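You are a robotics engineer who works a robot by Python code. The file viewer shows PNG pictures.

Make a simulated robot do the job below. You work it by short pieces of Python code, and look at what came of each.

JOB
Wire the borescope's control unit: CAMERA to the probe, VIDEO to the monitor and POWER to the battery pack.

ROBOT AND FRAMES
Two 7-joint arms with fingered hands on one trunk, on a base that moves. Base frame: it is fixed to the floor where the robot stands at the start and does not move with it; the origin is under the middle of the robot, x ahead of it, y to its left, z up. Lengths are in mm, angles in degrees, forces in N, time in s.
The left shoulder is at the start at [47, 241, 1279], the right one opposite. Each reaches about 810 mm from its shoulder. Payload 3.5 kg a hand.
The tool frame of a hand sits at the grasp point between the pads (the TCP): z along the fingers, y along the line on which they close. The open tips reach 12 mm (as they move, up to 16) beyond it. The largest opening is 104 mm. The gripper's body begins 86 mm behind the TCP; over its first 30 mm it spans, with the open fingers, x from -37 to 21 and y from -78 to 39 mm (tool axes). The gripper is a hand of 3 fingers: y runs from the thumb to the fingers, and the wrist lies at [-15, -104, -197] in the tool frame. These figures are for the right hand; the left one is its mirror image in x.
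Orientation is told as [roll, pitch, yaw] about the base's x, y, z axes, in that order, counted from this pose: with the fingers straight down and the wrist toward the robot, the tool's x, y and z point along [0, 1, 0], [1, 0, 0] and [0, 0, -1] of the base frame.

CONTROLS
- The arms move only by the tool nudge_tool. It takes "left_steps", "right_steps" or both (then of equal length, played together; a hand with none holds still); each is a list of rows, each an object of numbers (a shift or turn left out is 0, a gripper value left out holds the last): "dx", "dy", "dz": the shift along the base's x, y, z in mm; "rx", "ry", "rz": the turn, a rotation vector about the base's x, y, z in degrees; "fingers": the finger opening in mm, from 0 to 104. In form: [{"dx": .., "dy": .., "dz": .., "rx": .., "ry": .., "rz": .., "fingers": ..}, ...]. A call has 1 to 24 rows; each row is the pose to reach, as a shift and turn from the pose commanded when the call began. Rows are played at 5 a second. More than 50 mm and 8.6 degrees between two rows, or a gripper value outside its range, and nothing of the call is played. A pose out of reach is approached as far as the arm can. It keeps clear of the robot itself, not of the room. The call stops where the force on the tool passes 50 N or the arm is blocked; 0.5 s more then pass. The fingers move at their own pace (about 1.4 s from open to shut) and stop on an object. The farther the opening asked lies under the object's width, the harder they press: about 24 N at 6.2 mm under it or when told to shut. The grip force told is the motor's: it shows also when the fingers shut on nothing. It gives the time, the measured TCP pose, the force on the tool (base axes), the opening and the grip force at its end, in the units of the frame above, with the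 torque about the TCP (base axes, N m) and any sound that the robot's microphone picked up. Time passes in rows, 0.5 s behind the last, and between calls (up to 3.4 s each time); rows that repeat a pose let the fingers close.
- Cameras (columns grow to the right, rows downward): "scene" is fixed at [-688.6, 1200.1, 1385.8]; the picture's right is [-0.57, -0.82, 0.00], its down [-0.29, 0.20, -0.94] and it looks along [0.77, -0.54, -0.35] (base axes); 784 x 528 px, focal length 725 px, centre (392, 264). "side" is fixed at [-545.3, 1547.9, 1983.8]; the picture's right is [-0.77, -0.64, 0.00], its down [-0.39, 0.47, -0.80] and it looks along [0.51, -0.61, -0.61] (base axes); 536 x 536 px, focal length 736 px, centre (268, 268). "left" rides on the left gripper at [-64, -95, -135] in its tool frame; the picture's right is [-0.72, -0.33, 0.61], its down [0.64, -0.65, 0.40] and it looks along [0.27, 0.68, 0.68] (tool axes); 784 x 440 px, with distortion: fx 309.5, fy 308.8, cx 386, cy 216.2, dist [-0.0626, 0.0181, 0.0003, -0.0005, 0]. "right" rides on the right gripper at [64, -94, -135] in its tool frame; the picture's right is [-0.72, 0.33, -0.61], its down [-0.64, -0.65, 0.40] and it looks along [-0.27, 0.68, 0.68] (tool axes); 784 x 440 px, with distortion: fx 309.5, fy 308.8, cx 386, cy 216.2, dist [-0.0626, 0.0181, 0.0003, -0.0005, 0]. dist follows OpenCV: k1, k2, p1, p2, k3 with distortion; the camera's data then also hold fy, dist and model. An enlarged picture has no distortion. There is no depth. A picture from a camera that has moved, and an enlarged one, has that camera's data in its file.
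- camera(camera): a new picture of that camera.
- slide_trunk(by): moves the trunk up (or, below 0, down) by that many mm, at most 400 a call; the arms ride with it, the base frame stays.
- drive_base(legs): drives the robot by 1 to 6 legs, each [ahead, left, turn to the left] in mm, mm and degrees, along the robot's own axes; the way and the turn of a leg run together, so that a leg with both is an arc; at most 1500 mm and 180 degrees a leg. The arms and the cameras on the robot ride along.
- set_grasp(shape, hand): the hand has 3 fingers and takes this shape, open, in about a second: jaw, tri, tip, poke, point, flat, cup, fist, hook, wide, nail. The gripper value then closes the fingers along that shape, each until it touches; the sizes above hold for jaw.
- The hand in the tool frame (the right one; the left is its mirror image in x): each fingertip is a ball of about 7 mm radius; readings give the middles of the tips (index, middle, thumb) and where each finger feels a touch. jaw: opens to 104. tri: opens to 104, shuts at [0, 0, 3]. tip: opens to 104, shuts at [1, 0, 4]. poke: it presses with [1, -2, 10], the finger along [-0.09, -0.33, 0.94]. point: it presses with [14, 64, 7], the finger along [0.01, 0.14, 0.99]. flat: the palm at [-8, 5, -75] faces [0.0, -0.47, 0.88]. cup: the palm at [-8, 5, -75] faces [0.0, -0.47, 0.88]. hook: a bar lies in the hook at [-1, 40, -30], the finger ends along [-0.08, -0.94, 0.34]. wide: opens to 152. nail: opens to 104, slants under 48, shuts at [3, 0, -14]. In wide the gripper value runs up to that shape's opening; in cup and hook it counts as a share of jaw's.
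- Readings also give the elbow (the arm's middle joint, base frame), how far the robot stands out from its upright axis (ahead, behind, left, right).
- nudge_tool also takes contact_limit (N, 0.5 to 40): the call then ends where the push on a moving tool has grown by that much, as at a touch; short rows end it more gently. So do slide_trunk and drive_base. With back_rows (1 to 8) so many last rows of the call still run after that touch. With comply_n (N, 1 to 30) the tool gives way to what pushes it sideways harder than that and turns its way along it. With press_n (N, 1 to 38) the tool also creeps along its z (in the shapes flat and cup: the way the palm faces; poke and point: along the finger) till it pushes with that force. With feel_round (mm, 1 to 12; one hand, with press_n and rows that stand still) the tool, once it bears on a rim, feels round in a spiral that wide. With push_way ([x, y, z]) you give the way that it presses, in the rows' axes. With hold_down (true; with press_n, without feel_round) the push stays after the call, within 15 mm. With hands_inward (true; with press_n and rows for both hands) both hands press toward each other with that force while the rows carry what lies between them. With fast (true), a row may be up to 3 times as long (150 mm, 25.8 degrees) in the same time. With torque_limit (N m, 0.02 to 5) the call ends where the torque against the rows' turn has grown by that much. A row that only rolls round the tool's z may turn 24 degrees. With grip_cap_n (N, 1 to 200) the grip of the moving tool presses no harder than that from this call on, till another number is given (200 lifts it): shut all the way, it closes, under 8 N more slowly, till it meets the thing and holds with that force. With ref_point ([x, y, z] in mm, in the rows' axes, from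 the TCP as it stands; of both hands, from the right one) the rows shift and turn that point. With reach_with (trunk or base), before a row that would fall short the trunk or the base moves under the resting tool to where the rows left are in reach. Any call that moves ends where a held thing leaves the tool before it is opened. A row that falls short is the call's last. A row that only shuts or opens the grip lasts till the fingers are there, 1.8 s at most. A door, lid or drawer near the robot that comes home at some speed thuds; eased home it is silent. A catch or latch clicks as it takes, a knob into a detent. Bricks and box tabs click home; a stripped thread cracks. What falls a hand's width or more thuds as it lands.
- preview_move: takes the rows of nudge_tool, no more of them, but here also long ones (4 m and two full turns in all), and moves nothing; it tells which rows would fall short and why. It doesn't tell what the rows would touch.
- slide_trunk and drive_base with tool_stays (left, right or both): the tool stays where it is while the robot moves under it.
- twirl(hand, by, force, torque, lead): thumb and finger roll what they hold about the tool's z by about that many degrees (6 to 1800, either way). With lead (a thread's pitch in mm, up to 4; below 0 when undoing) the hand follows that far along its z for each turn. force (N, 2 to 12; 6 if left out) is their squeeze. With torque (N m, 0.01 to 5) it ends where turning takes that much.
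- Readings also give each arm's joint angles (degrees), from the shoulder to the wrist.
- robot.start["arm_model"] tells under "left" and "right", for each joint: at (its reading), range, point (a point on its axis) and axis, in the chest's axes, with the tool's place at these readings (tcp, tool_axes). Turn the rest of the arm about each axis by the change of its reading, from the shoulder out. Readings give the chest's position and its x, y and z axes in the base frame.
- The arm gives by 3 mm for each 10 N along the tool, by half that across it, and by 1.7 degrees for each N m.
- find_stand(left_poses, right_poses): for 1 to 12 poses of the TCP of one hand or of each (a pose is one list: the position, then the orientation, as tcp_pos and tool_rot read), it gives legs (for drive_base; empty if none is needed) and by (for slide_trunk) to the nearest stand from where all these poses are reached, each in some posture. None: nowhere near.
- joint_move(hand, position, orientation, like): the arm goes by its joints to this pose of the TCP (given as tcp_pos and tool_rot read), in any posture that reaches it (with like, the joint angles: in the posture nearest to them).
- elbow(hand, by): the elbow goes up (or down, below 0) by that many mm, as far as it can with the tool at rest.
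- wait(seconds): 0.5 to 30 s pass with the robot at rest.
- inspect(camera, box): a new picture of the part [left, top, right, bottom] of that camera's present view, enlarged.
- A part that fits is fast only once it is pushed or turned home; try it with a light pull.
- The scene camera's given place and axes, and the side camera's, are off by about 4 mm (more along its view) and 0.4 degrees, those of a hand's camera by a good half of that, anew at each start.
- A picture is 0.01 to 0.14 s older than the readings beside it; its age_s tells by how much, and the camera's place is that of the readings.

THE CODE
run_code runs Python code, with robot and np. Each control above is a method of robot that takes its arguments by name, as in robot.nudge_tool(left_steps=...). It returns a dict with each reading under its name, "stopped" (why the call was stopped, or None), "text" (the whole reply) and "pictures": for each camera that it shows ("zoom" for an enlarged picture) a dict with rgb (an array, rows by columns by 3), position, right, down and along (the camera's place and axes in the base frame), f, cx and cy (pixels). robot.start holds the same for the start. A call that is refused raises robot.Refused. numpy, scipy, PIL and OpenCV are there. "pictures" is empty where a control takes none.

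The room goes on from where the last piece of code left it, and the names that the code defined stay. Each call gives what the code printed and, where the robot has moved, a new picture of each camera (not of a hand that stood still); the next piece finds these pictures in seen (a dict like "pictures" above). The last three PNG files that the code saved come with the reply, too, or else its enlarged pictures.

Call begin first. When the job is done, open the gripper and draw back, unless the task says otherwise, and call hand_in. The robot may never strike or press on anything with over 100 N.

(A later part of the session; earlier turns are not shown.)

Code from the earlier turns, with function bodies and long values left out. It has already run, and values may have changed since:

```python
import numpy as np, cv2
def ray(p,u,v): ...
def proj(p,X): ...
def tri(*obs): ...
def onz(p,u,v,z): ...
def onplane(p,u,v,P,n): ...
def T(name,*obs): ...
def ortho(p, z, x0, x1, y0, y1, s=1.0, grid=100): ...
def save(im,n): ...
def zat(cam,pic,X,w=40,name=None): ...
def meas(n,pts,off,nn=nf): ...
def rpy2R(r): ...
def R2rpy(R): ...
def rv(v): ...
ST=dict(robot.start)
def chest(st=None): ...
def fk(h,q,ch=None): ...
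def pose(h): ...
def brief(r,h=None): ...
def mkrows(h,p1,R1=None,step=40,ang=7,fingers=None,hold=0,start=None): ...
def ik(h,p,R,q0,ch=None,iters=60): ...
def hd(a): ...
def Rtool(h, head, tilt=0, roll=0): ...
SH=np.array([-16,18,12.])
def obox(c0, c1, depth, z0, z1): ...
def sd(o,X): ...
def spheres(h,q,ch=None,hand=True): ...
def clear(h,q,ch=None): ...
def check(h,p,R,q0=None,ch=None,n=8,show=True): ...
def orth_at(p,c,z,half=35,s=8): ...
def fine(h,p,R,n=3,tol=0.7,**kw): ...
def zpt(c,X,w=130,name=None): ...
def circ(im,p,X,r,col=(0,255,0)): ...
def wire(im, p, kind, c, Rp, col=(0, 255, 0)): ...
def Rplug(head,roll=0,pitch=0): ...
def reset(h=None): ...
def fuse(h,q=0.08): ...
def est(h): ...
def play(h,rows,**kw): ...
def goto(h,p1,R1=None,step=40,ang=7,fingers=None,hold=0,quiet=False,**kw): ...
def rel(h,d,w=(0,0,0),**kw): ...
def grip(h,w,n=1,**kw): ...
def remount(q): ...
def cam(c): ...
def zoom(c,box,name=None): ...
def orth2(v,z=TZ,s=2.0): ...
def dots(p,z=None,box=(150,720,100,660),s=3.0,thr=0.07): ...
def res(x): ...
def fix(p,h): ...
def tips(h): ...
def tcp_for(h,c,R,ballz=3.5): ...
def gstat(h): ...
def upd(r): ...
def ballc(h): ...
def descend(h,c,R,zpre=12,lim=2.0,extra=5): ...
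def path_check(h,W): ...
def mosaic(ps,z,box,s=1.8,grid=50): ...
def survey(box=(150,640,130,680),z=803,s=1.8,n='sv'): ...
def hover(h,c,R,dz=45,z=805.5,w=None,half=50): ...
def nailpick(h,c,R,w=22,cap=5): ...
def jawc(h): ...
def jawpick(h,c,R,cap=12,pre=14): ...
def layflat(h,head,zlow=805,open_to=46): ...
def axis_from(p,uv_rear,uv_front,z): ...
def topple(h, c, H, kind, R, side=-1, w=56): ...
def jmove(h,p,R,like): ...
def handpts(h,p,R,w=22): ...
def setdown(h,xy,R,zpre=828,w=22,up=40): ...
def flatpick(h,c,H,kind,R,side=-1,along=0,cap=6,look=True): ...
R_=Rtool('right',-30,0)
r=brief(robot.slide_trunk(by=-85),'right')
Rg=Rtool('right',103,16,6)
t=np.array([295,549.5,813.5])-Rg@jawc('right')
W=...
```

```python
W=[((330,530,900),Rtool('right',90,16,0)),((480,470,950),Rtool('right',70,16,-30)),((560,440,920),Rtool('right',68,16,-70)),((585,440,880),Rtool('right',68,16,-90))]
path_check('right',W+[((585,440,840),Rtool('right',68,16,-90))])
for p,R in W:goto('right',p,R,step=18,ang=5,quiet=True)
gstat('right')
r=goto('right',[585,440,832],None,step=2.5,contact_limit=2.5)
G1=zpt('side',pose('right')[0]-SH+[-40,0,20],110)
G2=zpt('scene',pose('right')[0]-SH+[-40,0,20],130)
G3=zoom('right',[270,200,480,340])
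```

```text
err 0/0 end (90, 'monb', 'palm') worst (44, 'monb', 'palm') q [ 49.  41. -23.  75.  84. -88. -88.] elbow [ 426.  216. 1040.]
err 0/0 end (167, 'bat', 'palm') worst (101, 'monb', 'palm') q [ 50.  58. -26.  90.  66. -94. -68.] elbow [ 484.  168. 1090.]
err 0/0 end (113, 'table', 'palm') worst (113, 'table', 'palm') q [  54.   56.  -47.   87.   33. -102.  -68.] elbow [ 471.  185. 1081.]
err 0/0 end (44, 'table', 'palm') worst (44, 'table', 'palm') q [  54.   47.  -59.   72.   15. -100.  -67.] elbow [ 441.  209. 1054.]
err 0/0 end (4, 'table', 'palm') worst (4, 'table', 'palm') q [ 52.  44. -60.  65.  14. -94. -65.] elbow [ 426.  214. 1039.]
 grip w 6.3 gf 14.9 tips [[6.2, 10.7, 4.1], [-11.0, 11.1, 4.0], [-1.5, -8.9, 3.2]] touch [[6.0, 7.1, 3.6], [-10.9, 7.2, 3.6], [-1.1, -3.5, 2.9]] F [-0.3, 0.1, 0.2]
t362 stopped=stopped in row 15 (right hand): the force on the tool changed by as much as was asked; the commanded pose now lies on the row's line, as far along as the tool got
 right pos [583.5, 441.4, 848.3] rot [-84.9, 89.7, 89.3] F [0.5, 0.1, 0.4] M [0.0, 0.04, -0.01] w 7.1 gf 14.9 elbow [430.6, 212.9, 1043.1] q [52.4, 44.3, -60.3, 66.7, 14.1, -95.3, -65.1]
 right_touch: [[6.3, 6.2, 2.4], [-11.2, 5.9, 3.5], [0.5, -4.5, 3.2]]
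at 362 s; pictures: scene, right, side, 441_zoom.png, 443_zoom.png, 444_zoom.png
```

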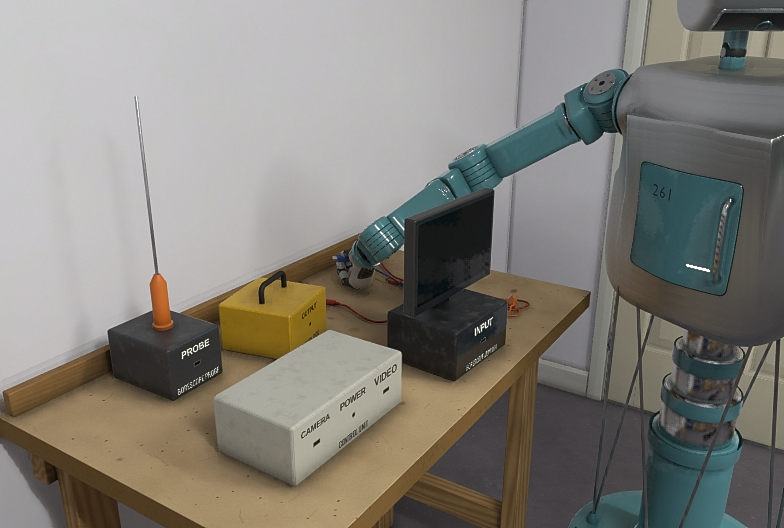

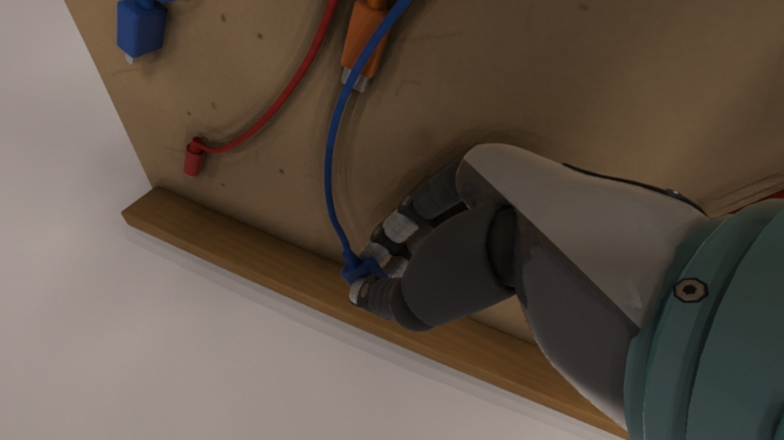

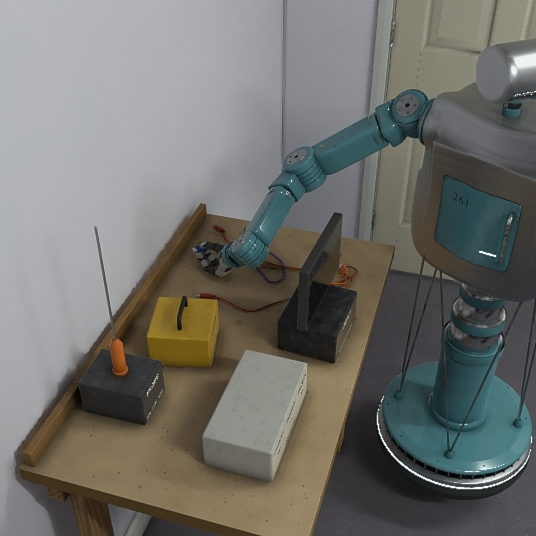

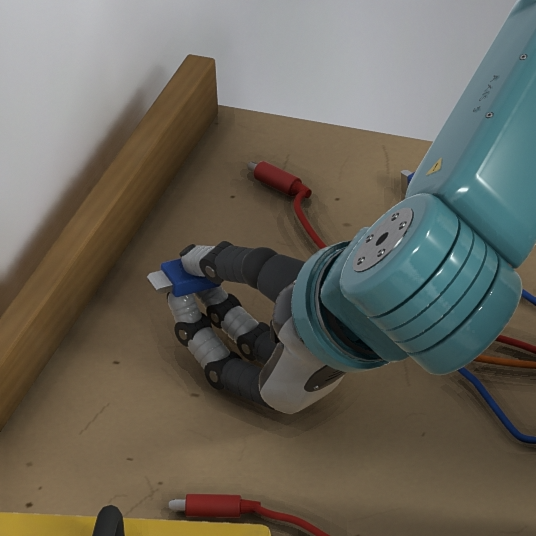

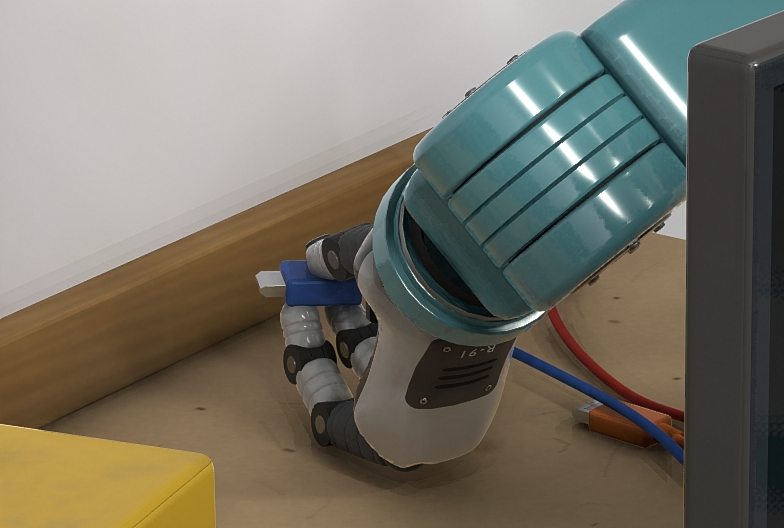

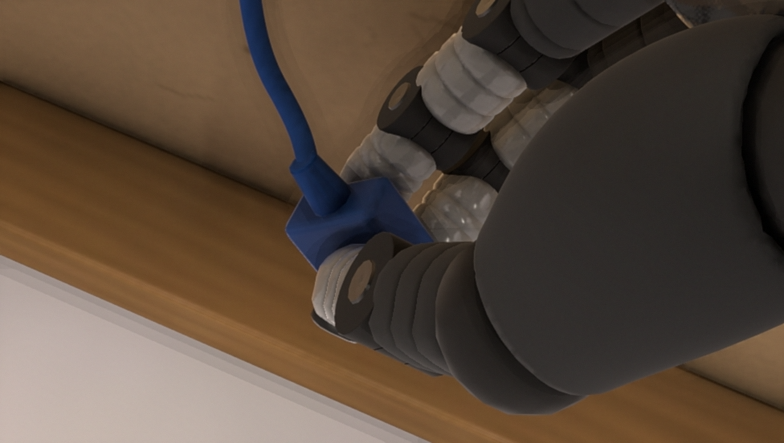

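```python
pT,RT=pose('right')
Rg=Rtool('right',103,16,6);tp=np.array([295,549.5,813.0])-Rg@jawc('right')+[0.4,-0.6,2.2]
c_t=Rg.T@(np.array([295,549.5,810.5])-tp);R_t=Rg.T@Rplug(104,90)
print(c_t,R_t.round(2))
Ral=Rtool('right',103,16,0).T@Rplug(103,90)
ims=[]
for Rh in(R_t,Ral):
    im=G3['rgb'].copy();wire(im,G3,'b',pT+RT@np.array([c_t[0],0.7,c_t[2]]),RT@Rh);ims.append(cv2.resize(im[130:350,250:500],None,fx=2.2,fy=2.2,interpolation=cv2.INTER_CUBIC))
save(np.hstack(ims),'fit')
G4=zpt('scene',pT-SH,40);G5=zpt('side',pT-SH,30)
save(G4['rgb'],'g4');save(G5['rgb'],'g5')
```

```text
[-1.2 -0.   8.2] [[-1.  -0.3 -0.1]
 [ 0.   0.1 -1. ]
 [ 0.3 -1.  -0.1]]
at 362 s; pictures: fit.png, g4.png, g5.png
```

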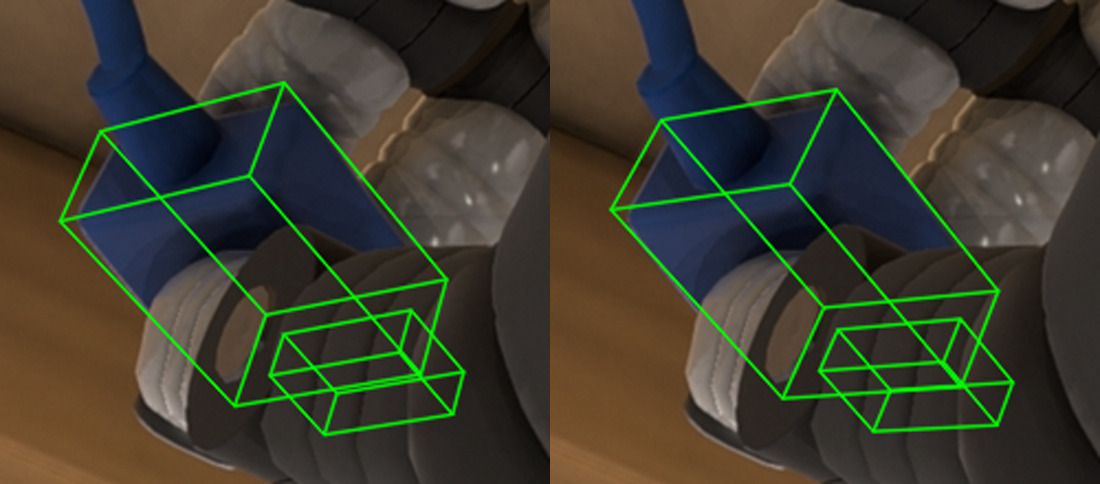

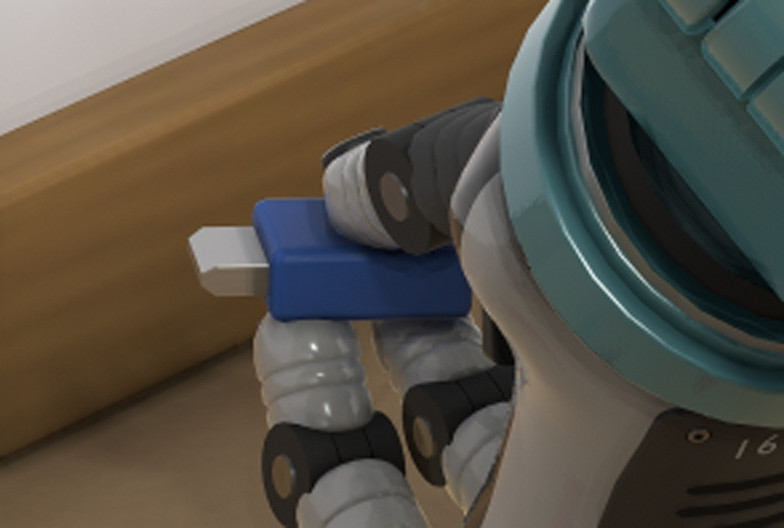

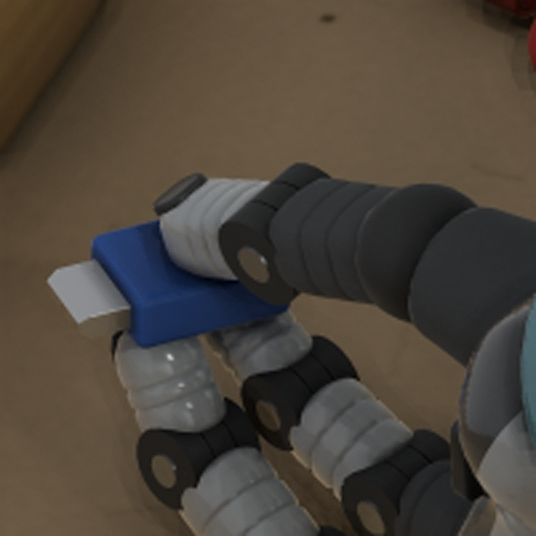

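```python
W=[((580,430,920),Rtool('right',68,16,-80)),((540,370,950),Rtool('right',45,16,-30)),((520,240,930),Rtool('right',15,16,6)),((545,208,860),Rtool('right',12,16,6))]
path_check('right',W)
for p,R in W:goto('right',p,R,step=18,ang=6,quiet=True)
gstat('right');print(ST['right_joint angles'],ST['right_elbow'])
G1=zoom('side',[200,190,380,330])
```

```text
err 0/0 end (99, 'table', 'palm') worst (23, 'table', 'palm') q [  54.   55.  -52.   85.   26. -103.  -68.] elbow [ 469.  186. 1078.]
err 0/0 end (159, 'wall', 'wrist') worst (111, 'table', 'palm') q [ 25.  86. -19. 102.  80. -75. -43.] elbow [ 527.   68. 1176.]
err 0/0 end (183, 'table', 'palm') worst (165, 'wall', 'wrist') q [ 59. 128. -94. 128. 100.  -3. -35.] elbow [ 471.  -94. 1298.]
err 0/0 end (113, 'table', 'palm') worst (113, 'table', 'palm') q [  84.  127. -119.  119.  101.   -6.  -49.] elbow [ 470. -125. 1223.]
 grip w 7.7 gf 14.4 tips [[6.3, 9.9, 2.3], [-10.2, 11.9, 2.9], [-0.6, -10.2, 3.8]] touch [[7.3, 5.4, 3.0], [-10.2, 6.1, 2.7], [0.1, -5.8, 2.8]] F [0.4, 0.5, -1.0]
[83.6, 127.2, -119.3, 118.6, 103.1, -5.8, -51.8] [471.5, -124.6, 1222.3]
at 370 s; pictures: scene, right, side, 454_zoom.png
```

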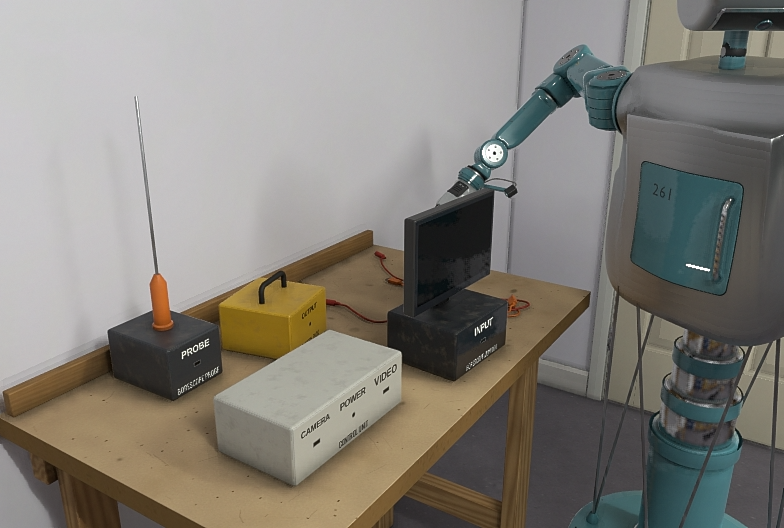

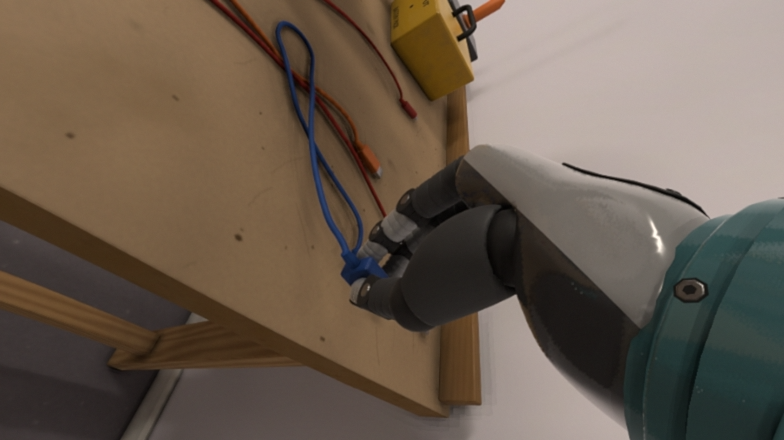

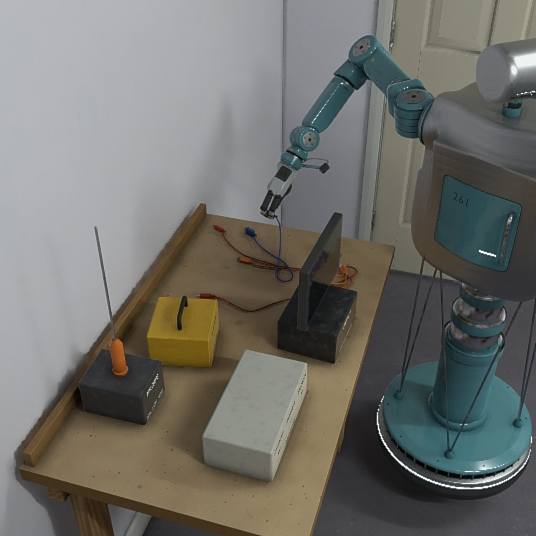

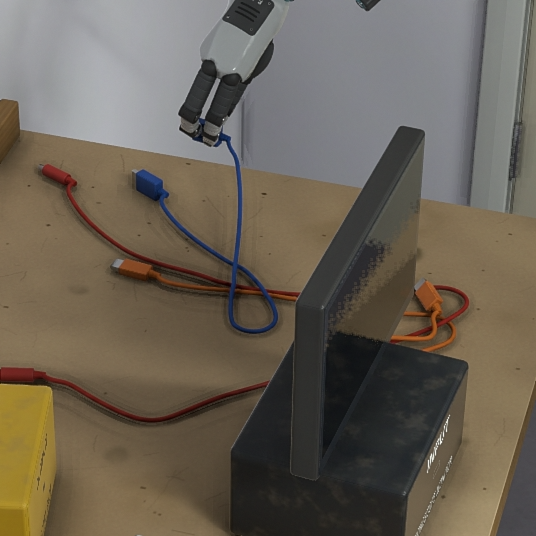

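```python
goto('right',[540,230,950],Rtool('right',15,16,0),step=20,quiet=True)
r=brief(robot.slide_trunk(by=200),'right');reset()
W=[((420,190,1120),Rtool('right',5,16,0)),((380,160,1050),Rtool('right',0,16,0))]
path_check('right',W)
for p,R in W:goto('right',p,R,step=18,ang=6,quiet=True)
gstat('right');print(ST['right_joint angles'],ST['right_elbow'])
```

```text
t375 stopped=None
 right pos [540.5, 230.5, 1149.5] rot [-16.0, -0.2, 105.0] F [-0.8, 0.4, -0.5] M [-0.01, -0.03, -0.06] w 7.7 gf 15.0 elbow [482.8, -106.7, 1504.5] q [48.6, 124.1, -81.0, 122.9, 95.1, -14.6, -24.7]
 right_touch: [[6.9, 5.8, 3.2], [-11.2, 6.5, 3.0], [-0.2, -4.5, 3.3]]
err 33/33 end (256, 'screen', 'palm') worst (228, 'wall', 'palm') q [  84.  128. -110.  142.   53.  -35.   13.] elbow [ 466. -167. 1410.]
err 40/40 end (236, 'screen', 'palm') worst (232, 'screen', 'palm') q [ 104.  140. -142.  142.   30.  -36.   13.] elbow [ 415. -210. 1329.]
  [est jump right [35.6 11.6  8. ] ]
  [est jump right [75.  39.1 74.9] ]
 grip w 6.9 gf 14.8 tips [[6.8, 11.7, 2.4], [-10.9, 10.9, 4.3], [-0.6, -10.2, 3.8]] touch [[7.7, 6.6, 2.2], [-10.7, 6.0, 3.3], [-0.2, -5.1, 2.6]] F [-0.3, -1.0, -0.6]
[70.5, 126.6, -100.9, 143.9, 39.9, -32.5, 27.3] [470.3, -150.5, 1449.4]
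at 378 s; pictures: scene, right, left, side
```

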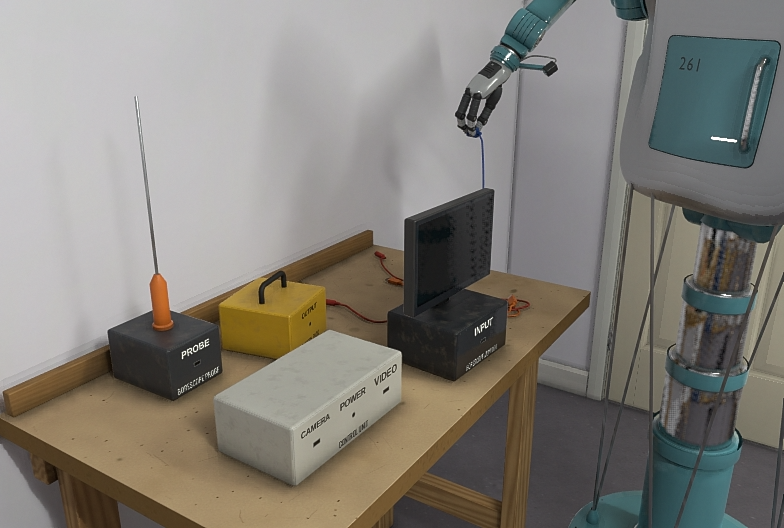

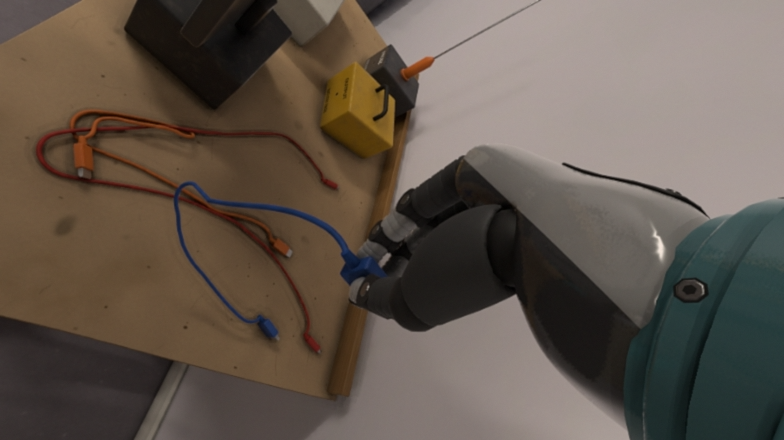

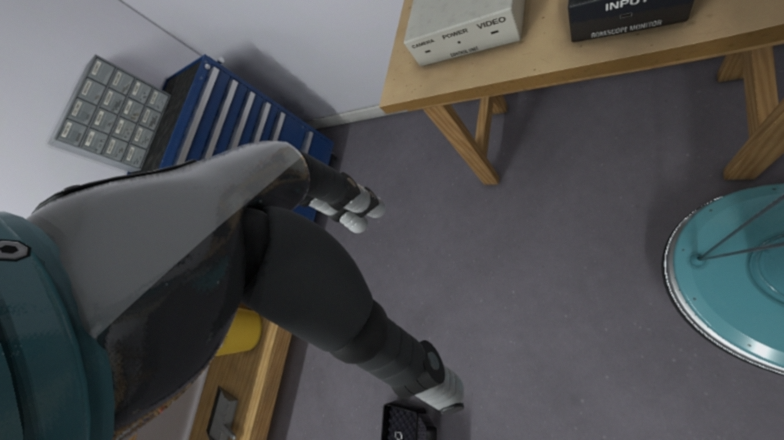

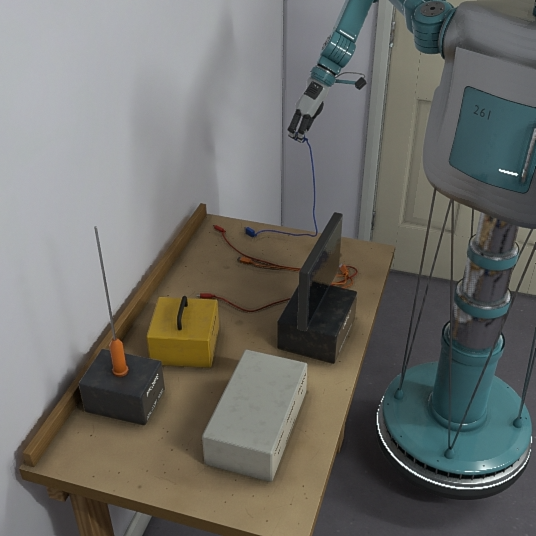

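```python
print(ST['text'][-700:]);print(pose('right')[0],R2rpy(pose('right')[1]))
r=robot.preview_move(right_steps=[{'dx':0.0}]);print(r['text'])
```

```text
[[6.8, 11.7, 2.4], [-10.9, 10.9, 4.3], [-0.6, -10.2, 3.8]]
right_touch: [[7.7, 6.6, 2.2], [-10.7, 6.0, 3.3], [-0.2, -5.1, 2.6]]
right_joint angles: [70.5, 126.6, -100.9, 143.9, 39.9, -32.5, 27.3]
right_elbow: [470.3, -150.5, 1449.4]
right hand out of reach, approached as far as the arm can: row 1 (row 1: joint 4 at its end (1 is at the shoulder); short by 15.0 mm and 1.0 degrees)
right joints allow a turn about the tool's z of: [0.0, -20.0]
trunk travel left (down, up): [-494.0, 260.0]
robot x, y, heading: [-16.5, -0.1, 86.4]
stands out: [433.0, 240.0, 596.0, 562.0]
chest position: [-19.3, 8.2, 1399.5]
chest axes: [[0.0647, 0.9976, -0.0245], [-0.9979, 0.0648, 0.0], [0.0016, 0.0244, 0.9997]]
[ 455.   199.1 1124.9] [-15.7   0.3  97.4]
every row is in reach
right fingertips at the last pose, as now bent (base frame): [[446.0, 211.0, 1122.0], [464.0, 213.0, 1126.0], [456.0, 191.0, 1124.0]]
at 378 s; pictures: scene, side
```

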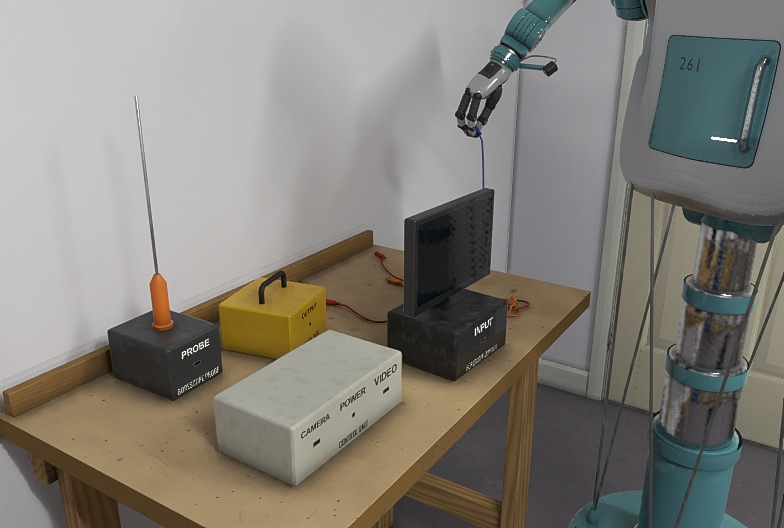

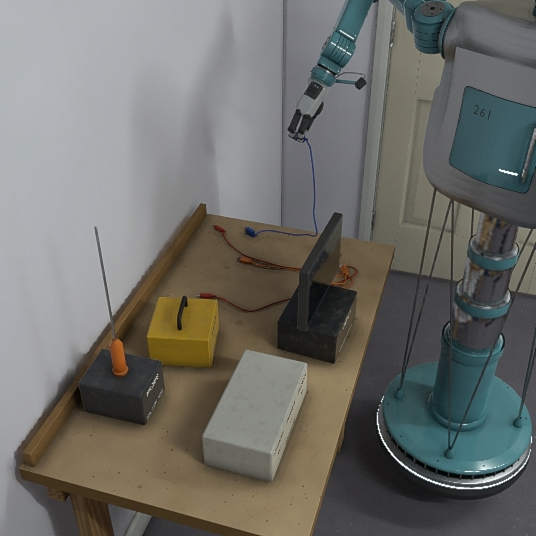

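```python
_play0=play
def play(h,rows,**kw):
    r=_play0(h,rows,**kw)
    for l in r['text'].split('\n'):
        if 'out of reach' in l or 'sound' in l or 'heard' in l or 'click' in l or 'thud' in l: print('  !!',l)
    if 'out of reach' in r['text']: reset(h);r['short']=True
    return r
reset()
W=[((460,185,1020),Rtool('right',8,16,0)),((490,185,920),Rtool('right',10,16,0)),((540,205,850),Rtool('right',12,16,6)),((545,207,820),Rtool('right',12,16,6))]
path_check('right',W)
for p,R in W[:3]:goto('right',p,R,step=15,ang=6,quiet=True)
gstat('right');print(ST['right_joint angles'],ST['right_elbow'])
```

```text
err 0/0 end (248, 'screen', 'palm') worst (248, 'screen', 'palm') q [  91.  121. -136.  132.   11.  -28.   38.] elbow [ 481. -144. 1380.]
err 0/0 end (173, 'table', 'palm') worst (173, 'table', 'palm') q [  74.   92. -146.  109.  -49.  -31.  113.] elbow [ 523.   -9. 1375.]
err 0/0 end (103, 'table', 'palm') worst (103, 'table', 'palm') q [  55.   70. -146.   80.  -70.  -47.  156.] elbow [ 505.   74. 1311.]
err 0/0 end (73, 'table', 'palm') worst (73, 'table', 'palm') q [  48.   63. -145.   70.  -69.  -49.  162.] elbow [ 489.   88. 1278.]
 grip w 8.8 gf 14.8 tips [[4.6, 9.6, 2.9], [-11.2, 10.0, 2.3], [0.3, -9.8, 2.9]] touch [[7.0, 6.6, 3.0], [-10.2, 5.5, 3.0], [-0.4, -5.0, 2.7]] F [-0.5, -0.3, -0.1]
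[45.0, 75.5, -128.8, 82.0, -74.4, -40.6, 152.0] [511.0, 46.6, 1310.9]
at 384 s; pictures: scene, right, side
```

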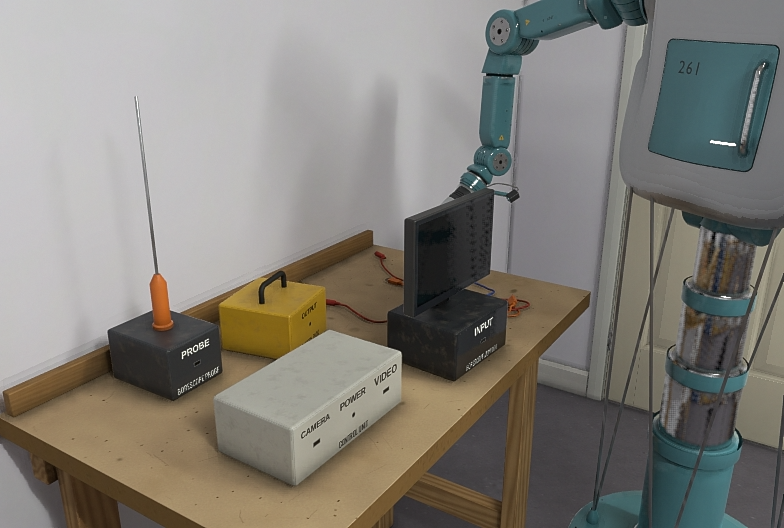

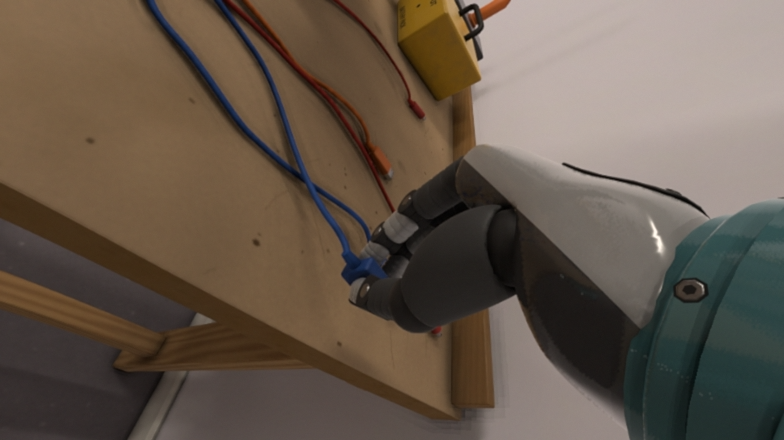

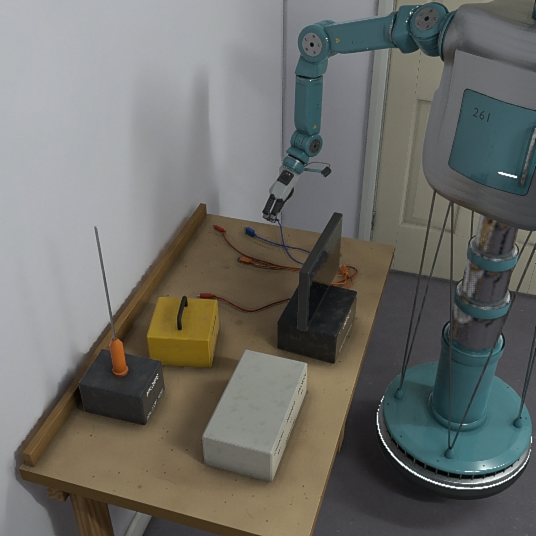

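```python
goto('right',[545,220,835],None,step=10,quiet=True)
goto('right',[545,220,808],None,step=2.5,contact_limit=2,quiet=True)
grip('right',24,4);rel('right',[0,0,40],step=8,quiet=True)
goto('right',[480,300,980],Rtool('right',25,5,-12),quiet=True)
q,e=ik('right',np.array([440,330,1000.]),Rtool('right',25,3,-18),[5,55,-5,105,70,-70,-15]);print(q,e)
jmove('right',[440,330,1000],Rtool('right',25,3,-18),q)
SV=survey(box=(150,700,100,600),s=1.7)
```

```text
t387 stopped=stopped in row 10 (right hand): the force on the tool changed by as much as was asked; the commanded pose now lies on the row's line, as far along as the tool got
 right pos [543.7, 219.8, 816.6] rot [-16.0, -5.7, 101.8] F [0.1, -0.6, 0.8] M [-0.01, 0.03, 0.0] w 8.1 gf 15.2 elbow [493.5, 62.1, 1274.8] q [37.3, 67.4, -123.2, 69.7, -76.5, -40.3, 158.7]
 right_touch: [[6.0, 5.4, 3.2], [-10.8, 5.0, 3.2], [-0.3, -6.0, 2.6]]
[ -0.6  60.1  -6.2 102.1  61.8 -69.7 -17.1] 0.23004361362510464
t399 stopped=None
 right pos [439.3, 329.8, 998.8] rot [-2.9, 18.0, 115.0] F [0.1, 0.8, 0.1] M [0.05, 0.0, -0.03] w 24.7 gf 0.0 elbow [484.0, 20.4, 1248.7] q [-0.7, 60.6, -7.0, 101.9, 62.1, -68.9, -16.9]
at 399 s; pictures: scene, right, side, sv.png
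```

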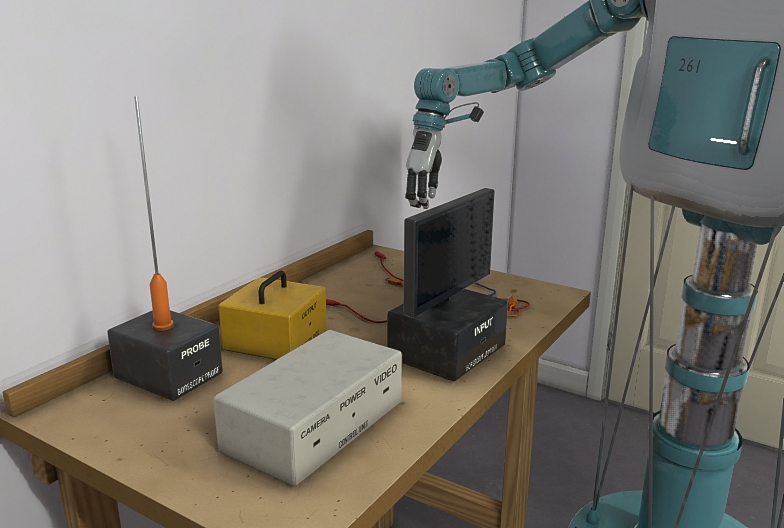

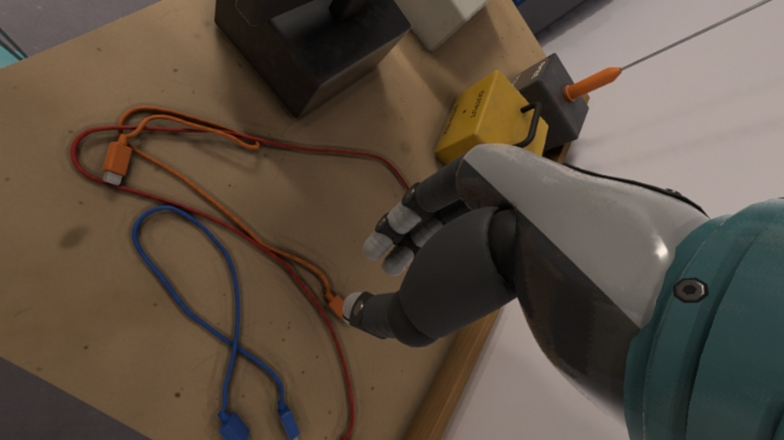

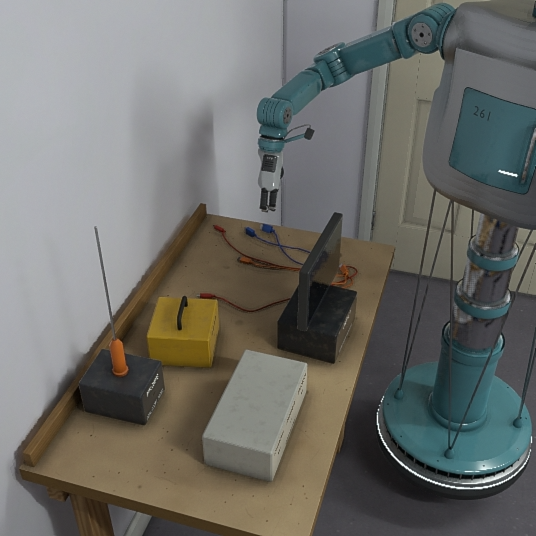

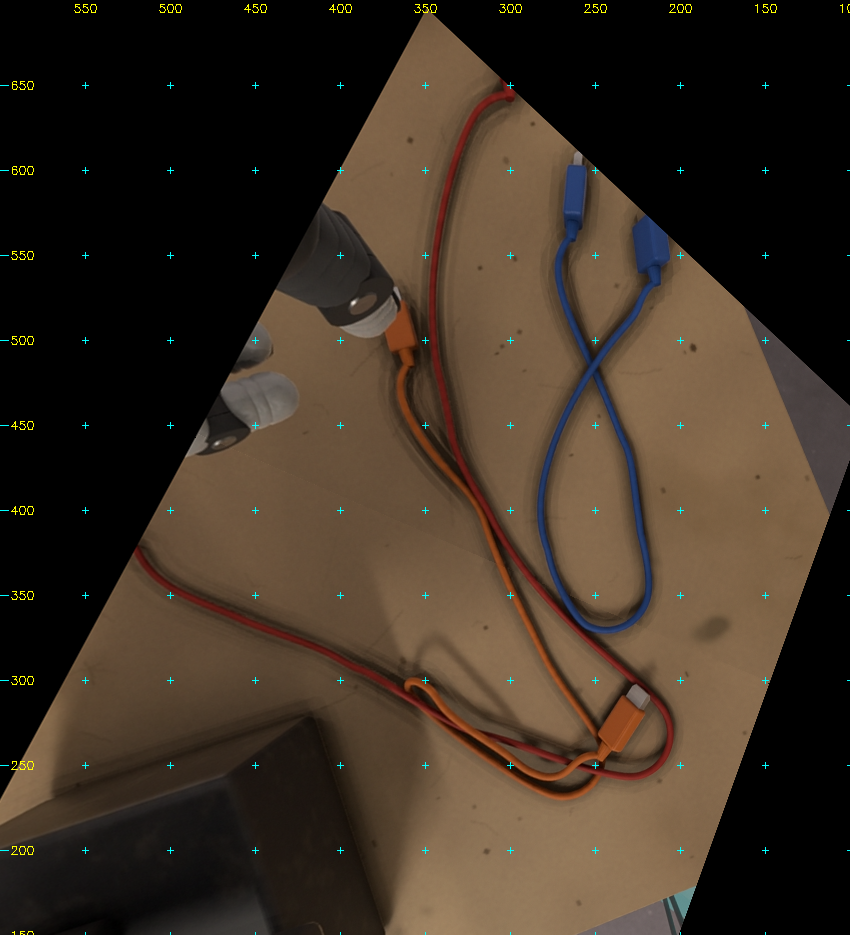

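```python
goto('right',[330,270,1000],Rtool('right',-10,8,-10),quiet=True)
r=brief(robot.slide_trunk(by=-80),'right');reset()
Rg=Rtool('right',-32,14,-10)
H1=hover('right',(278,235),Rg,z=812,dz=50);print(ST['right_joint angles'])
G1=zpt('scene',np.array([278,235,808])-SH,50);G2=zpt('side',np.array([278,235,808])-SH,40)
save(G2['rgb'],'g2')
```

```text
t402 stopped=None
 right pos [331.2, 270.3, 922.9] rot [-8.3, 10.0, 79.9] F [0.0, 0.5, 0.7] M [-0.01, 0.03, -0.03] w 24.7 gf 0.0 elbow [406.9, -47.3, 1088.6] q [-19.4, 39.3, -1.5, 136.5, 15.2, -85.3, 30.5]
err 0/0 end (88, 'screen', 'palm') worst (87, 'screen', 'palm') q [-18.  23. -18. 131. -16. -96.  47.] elbow [ 329.  -60. 1043.]
[-18.6, 22.6, -17.9, 130.7, -16.0, -95.4, 46.6]
at 404 s; pictures: scene, right, left, side, hv.png, hv2.png, g2.png
```

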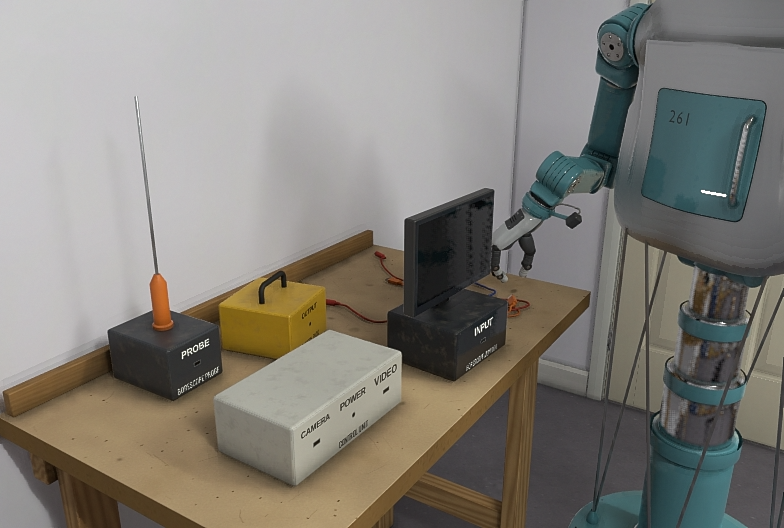

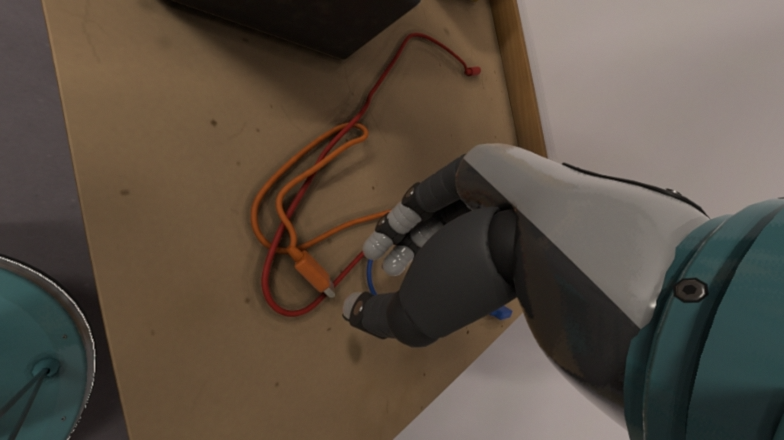

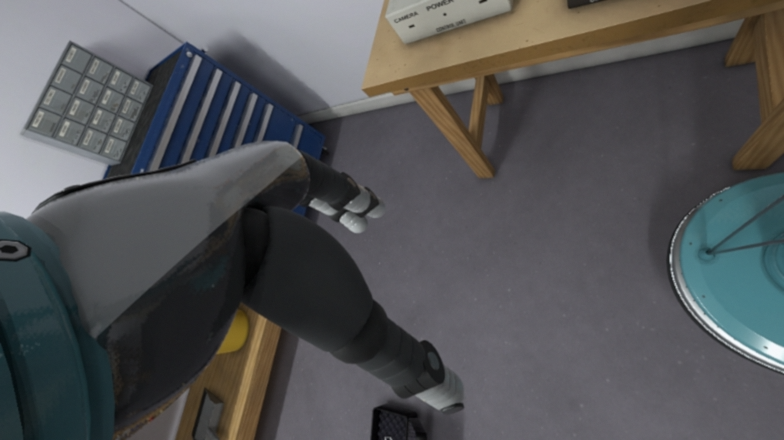

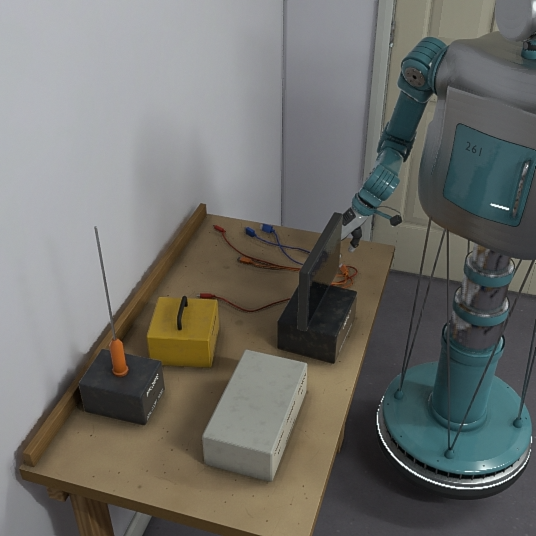

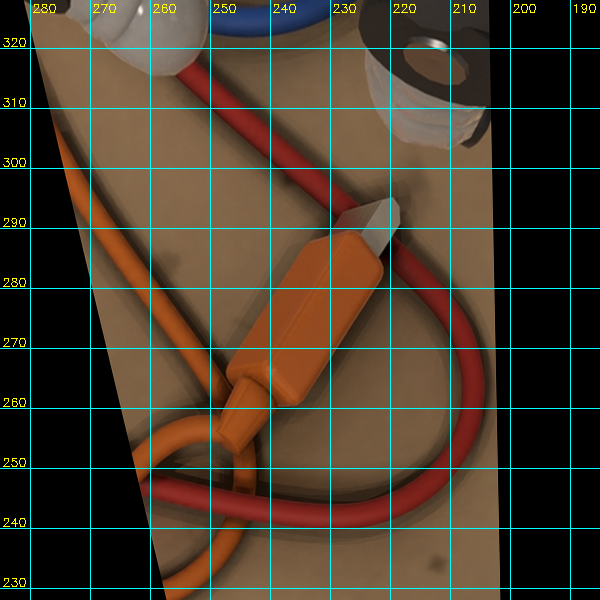

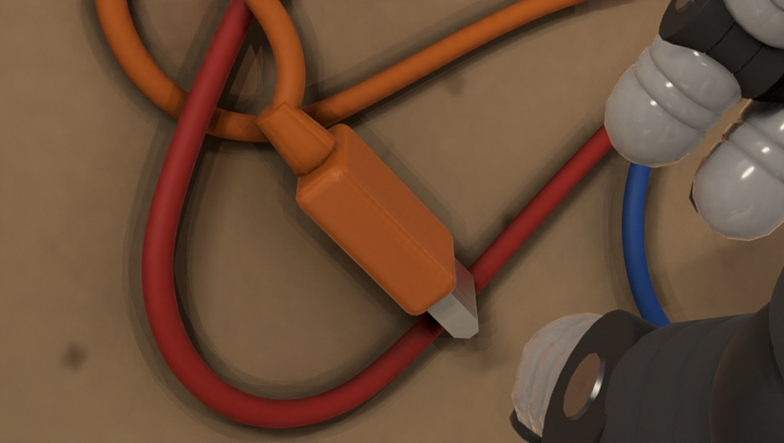

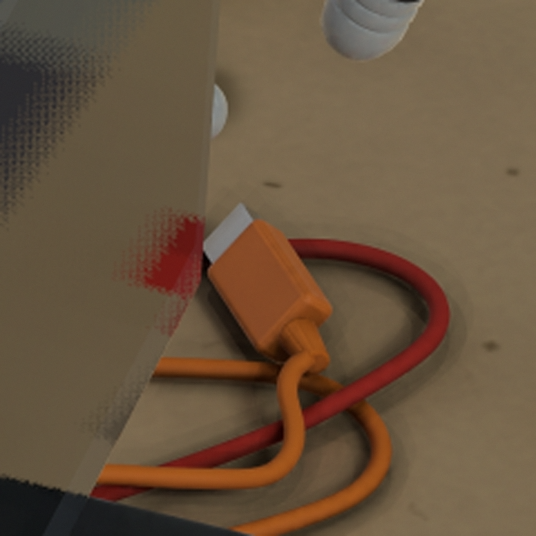

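```python
Rg=Rtool('right',-32,8,15)
check('right',np.array([273.5,233,816.]),Rg)
grip('right',19,2)
jawpick('right',(273.5,233.5,812.5),Rg,cap=14)
G3=zoom('right',[270,200,480,340])
```

```text
err 0/0 end (69, 'table', 'palm') worst (69, 'table', 'palm') q [-31.  21. -26. 118. -53. -66.  77.] elbow [ 311. -123. 1065.]
t408 stopped=stopped in row 5 (right hand): the force on the tool changed by as much as was asked; the commanded pose now lies on the row's line, as far along as the tool got
 right pos [269.2, 233.4, 817.2] rot [-7.8, -15.1, 58.0] F [-0.1, -0.4, 0.5] M [0.01, 0.0, -0.03] w 18.1 gf 0.0 elbow [310.5, -122.1, 1063.9] q [-31.3, 20.7, -26.4, 118.2, -53.5, -66.7, 77.1]
 right_touch: [None, None, [3.6, -21.2, 12.5]]
at [-0.9  0.1  3. ]
 grip w 4.4 gf 4.8 tips [[6.2, 10.4, 4.9], [-11.0, 9.3, 4.6], [0.0, -11.1, 2.8]] touch [[5.2, 6.3, 6.6], [-10.0, 4.3, 7.9], [0.0, -4.8, 5.9]] F [-0.7, -0.4, 2.9]
t412 stopped=stopped in row 4 (right hand): the held thing left the tool; the commanded pose is now the measured one
 right pos [269.9, 232.7, 829.2] rot [-7.9, -15.1, 58.0] F [0.1, -1.0, 0.7] M [0.01, 0.0, 0.0] w 0.1 gf 13.5 elbow [312.0, -127.8, 1065.2] q [-32.3, 20.9, -26.0, 121.0, -53.0, -67.6, 75.3]
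 grip w 0.1 gf 13.5 tips [[6.1, 6.5, 4.8], [-11.8, 3.3, 3.9], [0.3, -6.0, 3.2]] touch None F [0.1, -1.0, 0.7]
at 412 s; pictures: scene, right, side, 492_zoom.png
```

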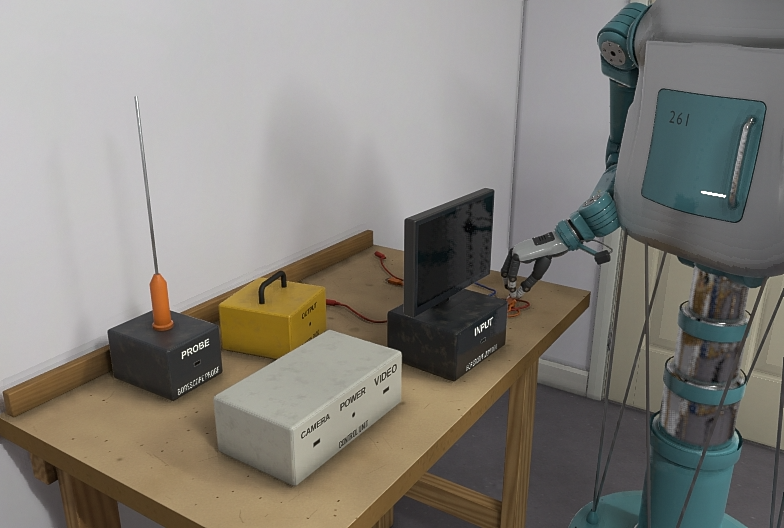

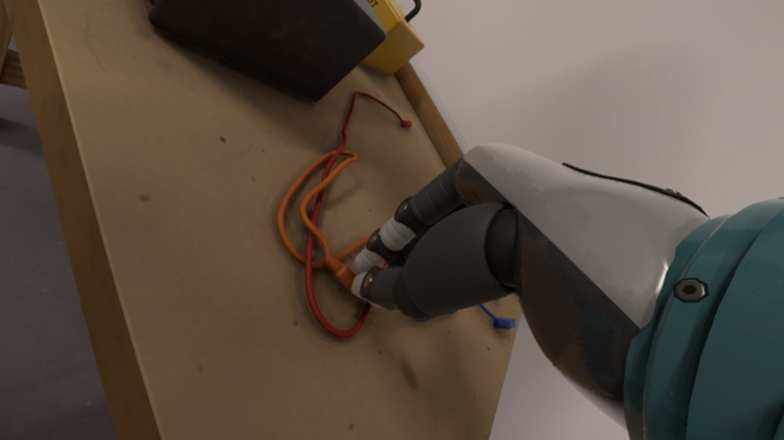

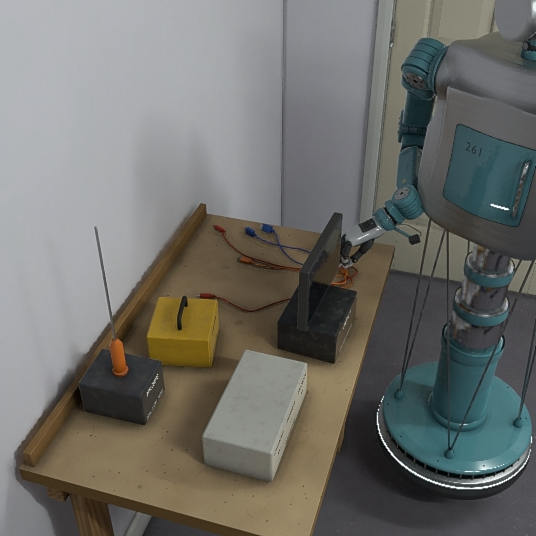

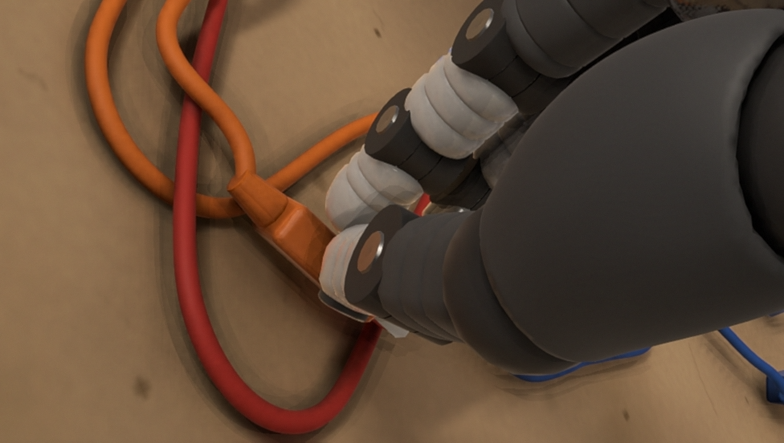

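```python
rel('right',[0,0,20],step=10,quiet=True);grip('right',22,2)
Rg=Rtool('right',-32,6,0)
H1=hover('right',(274,234),Rg,z=812,dz=45)
G2=zpt('side',np.array([278,235,808])-SH,40);save(G2['rgb'],'g2')
```

```text
err 0/0 end (106, 'screen', 'palm') worst (104, 'table', 'palm') q [-29.  25. -18. 133. -24. -79.  58.] elbow [ 335. -106. 1067.]
at 415 s; pictures: scene, right, side, hv.png, hv2.png, g2.png
```

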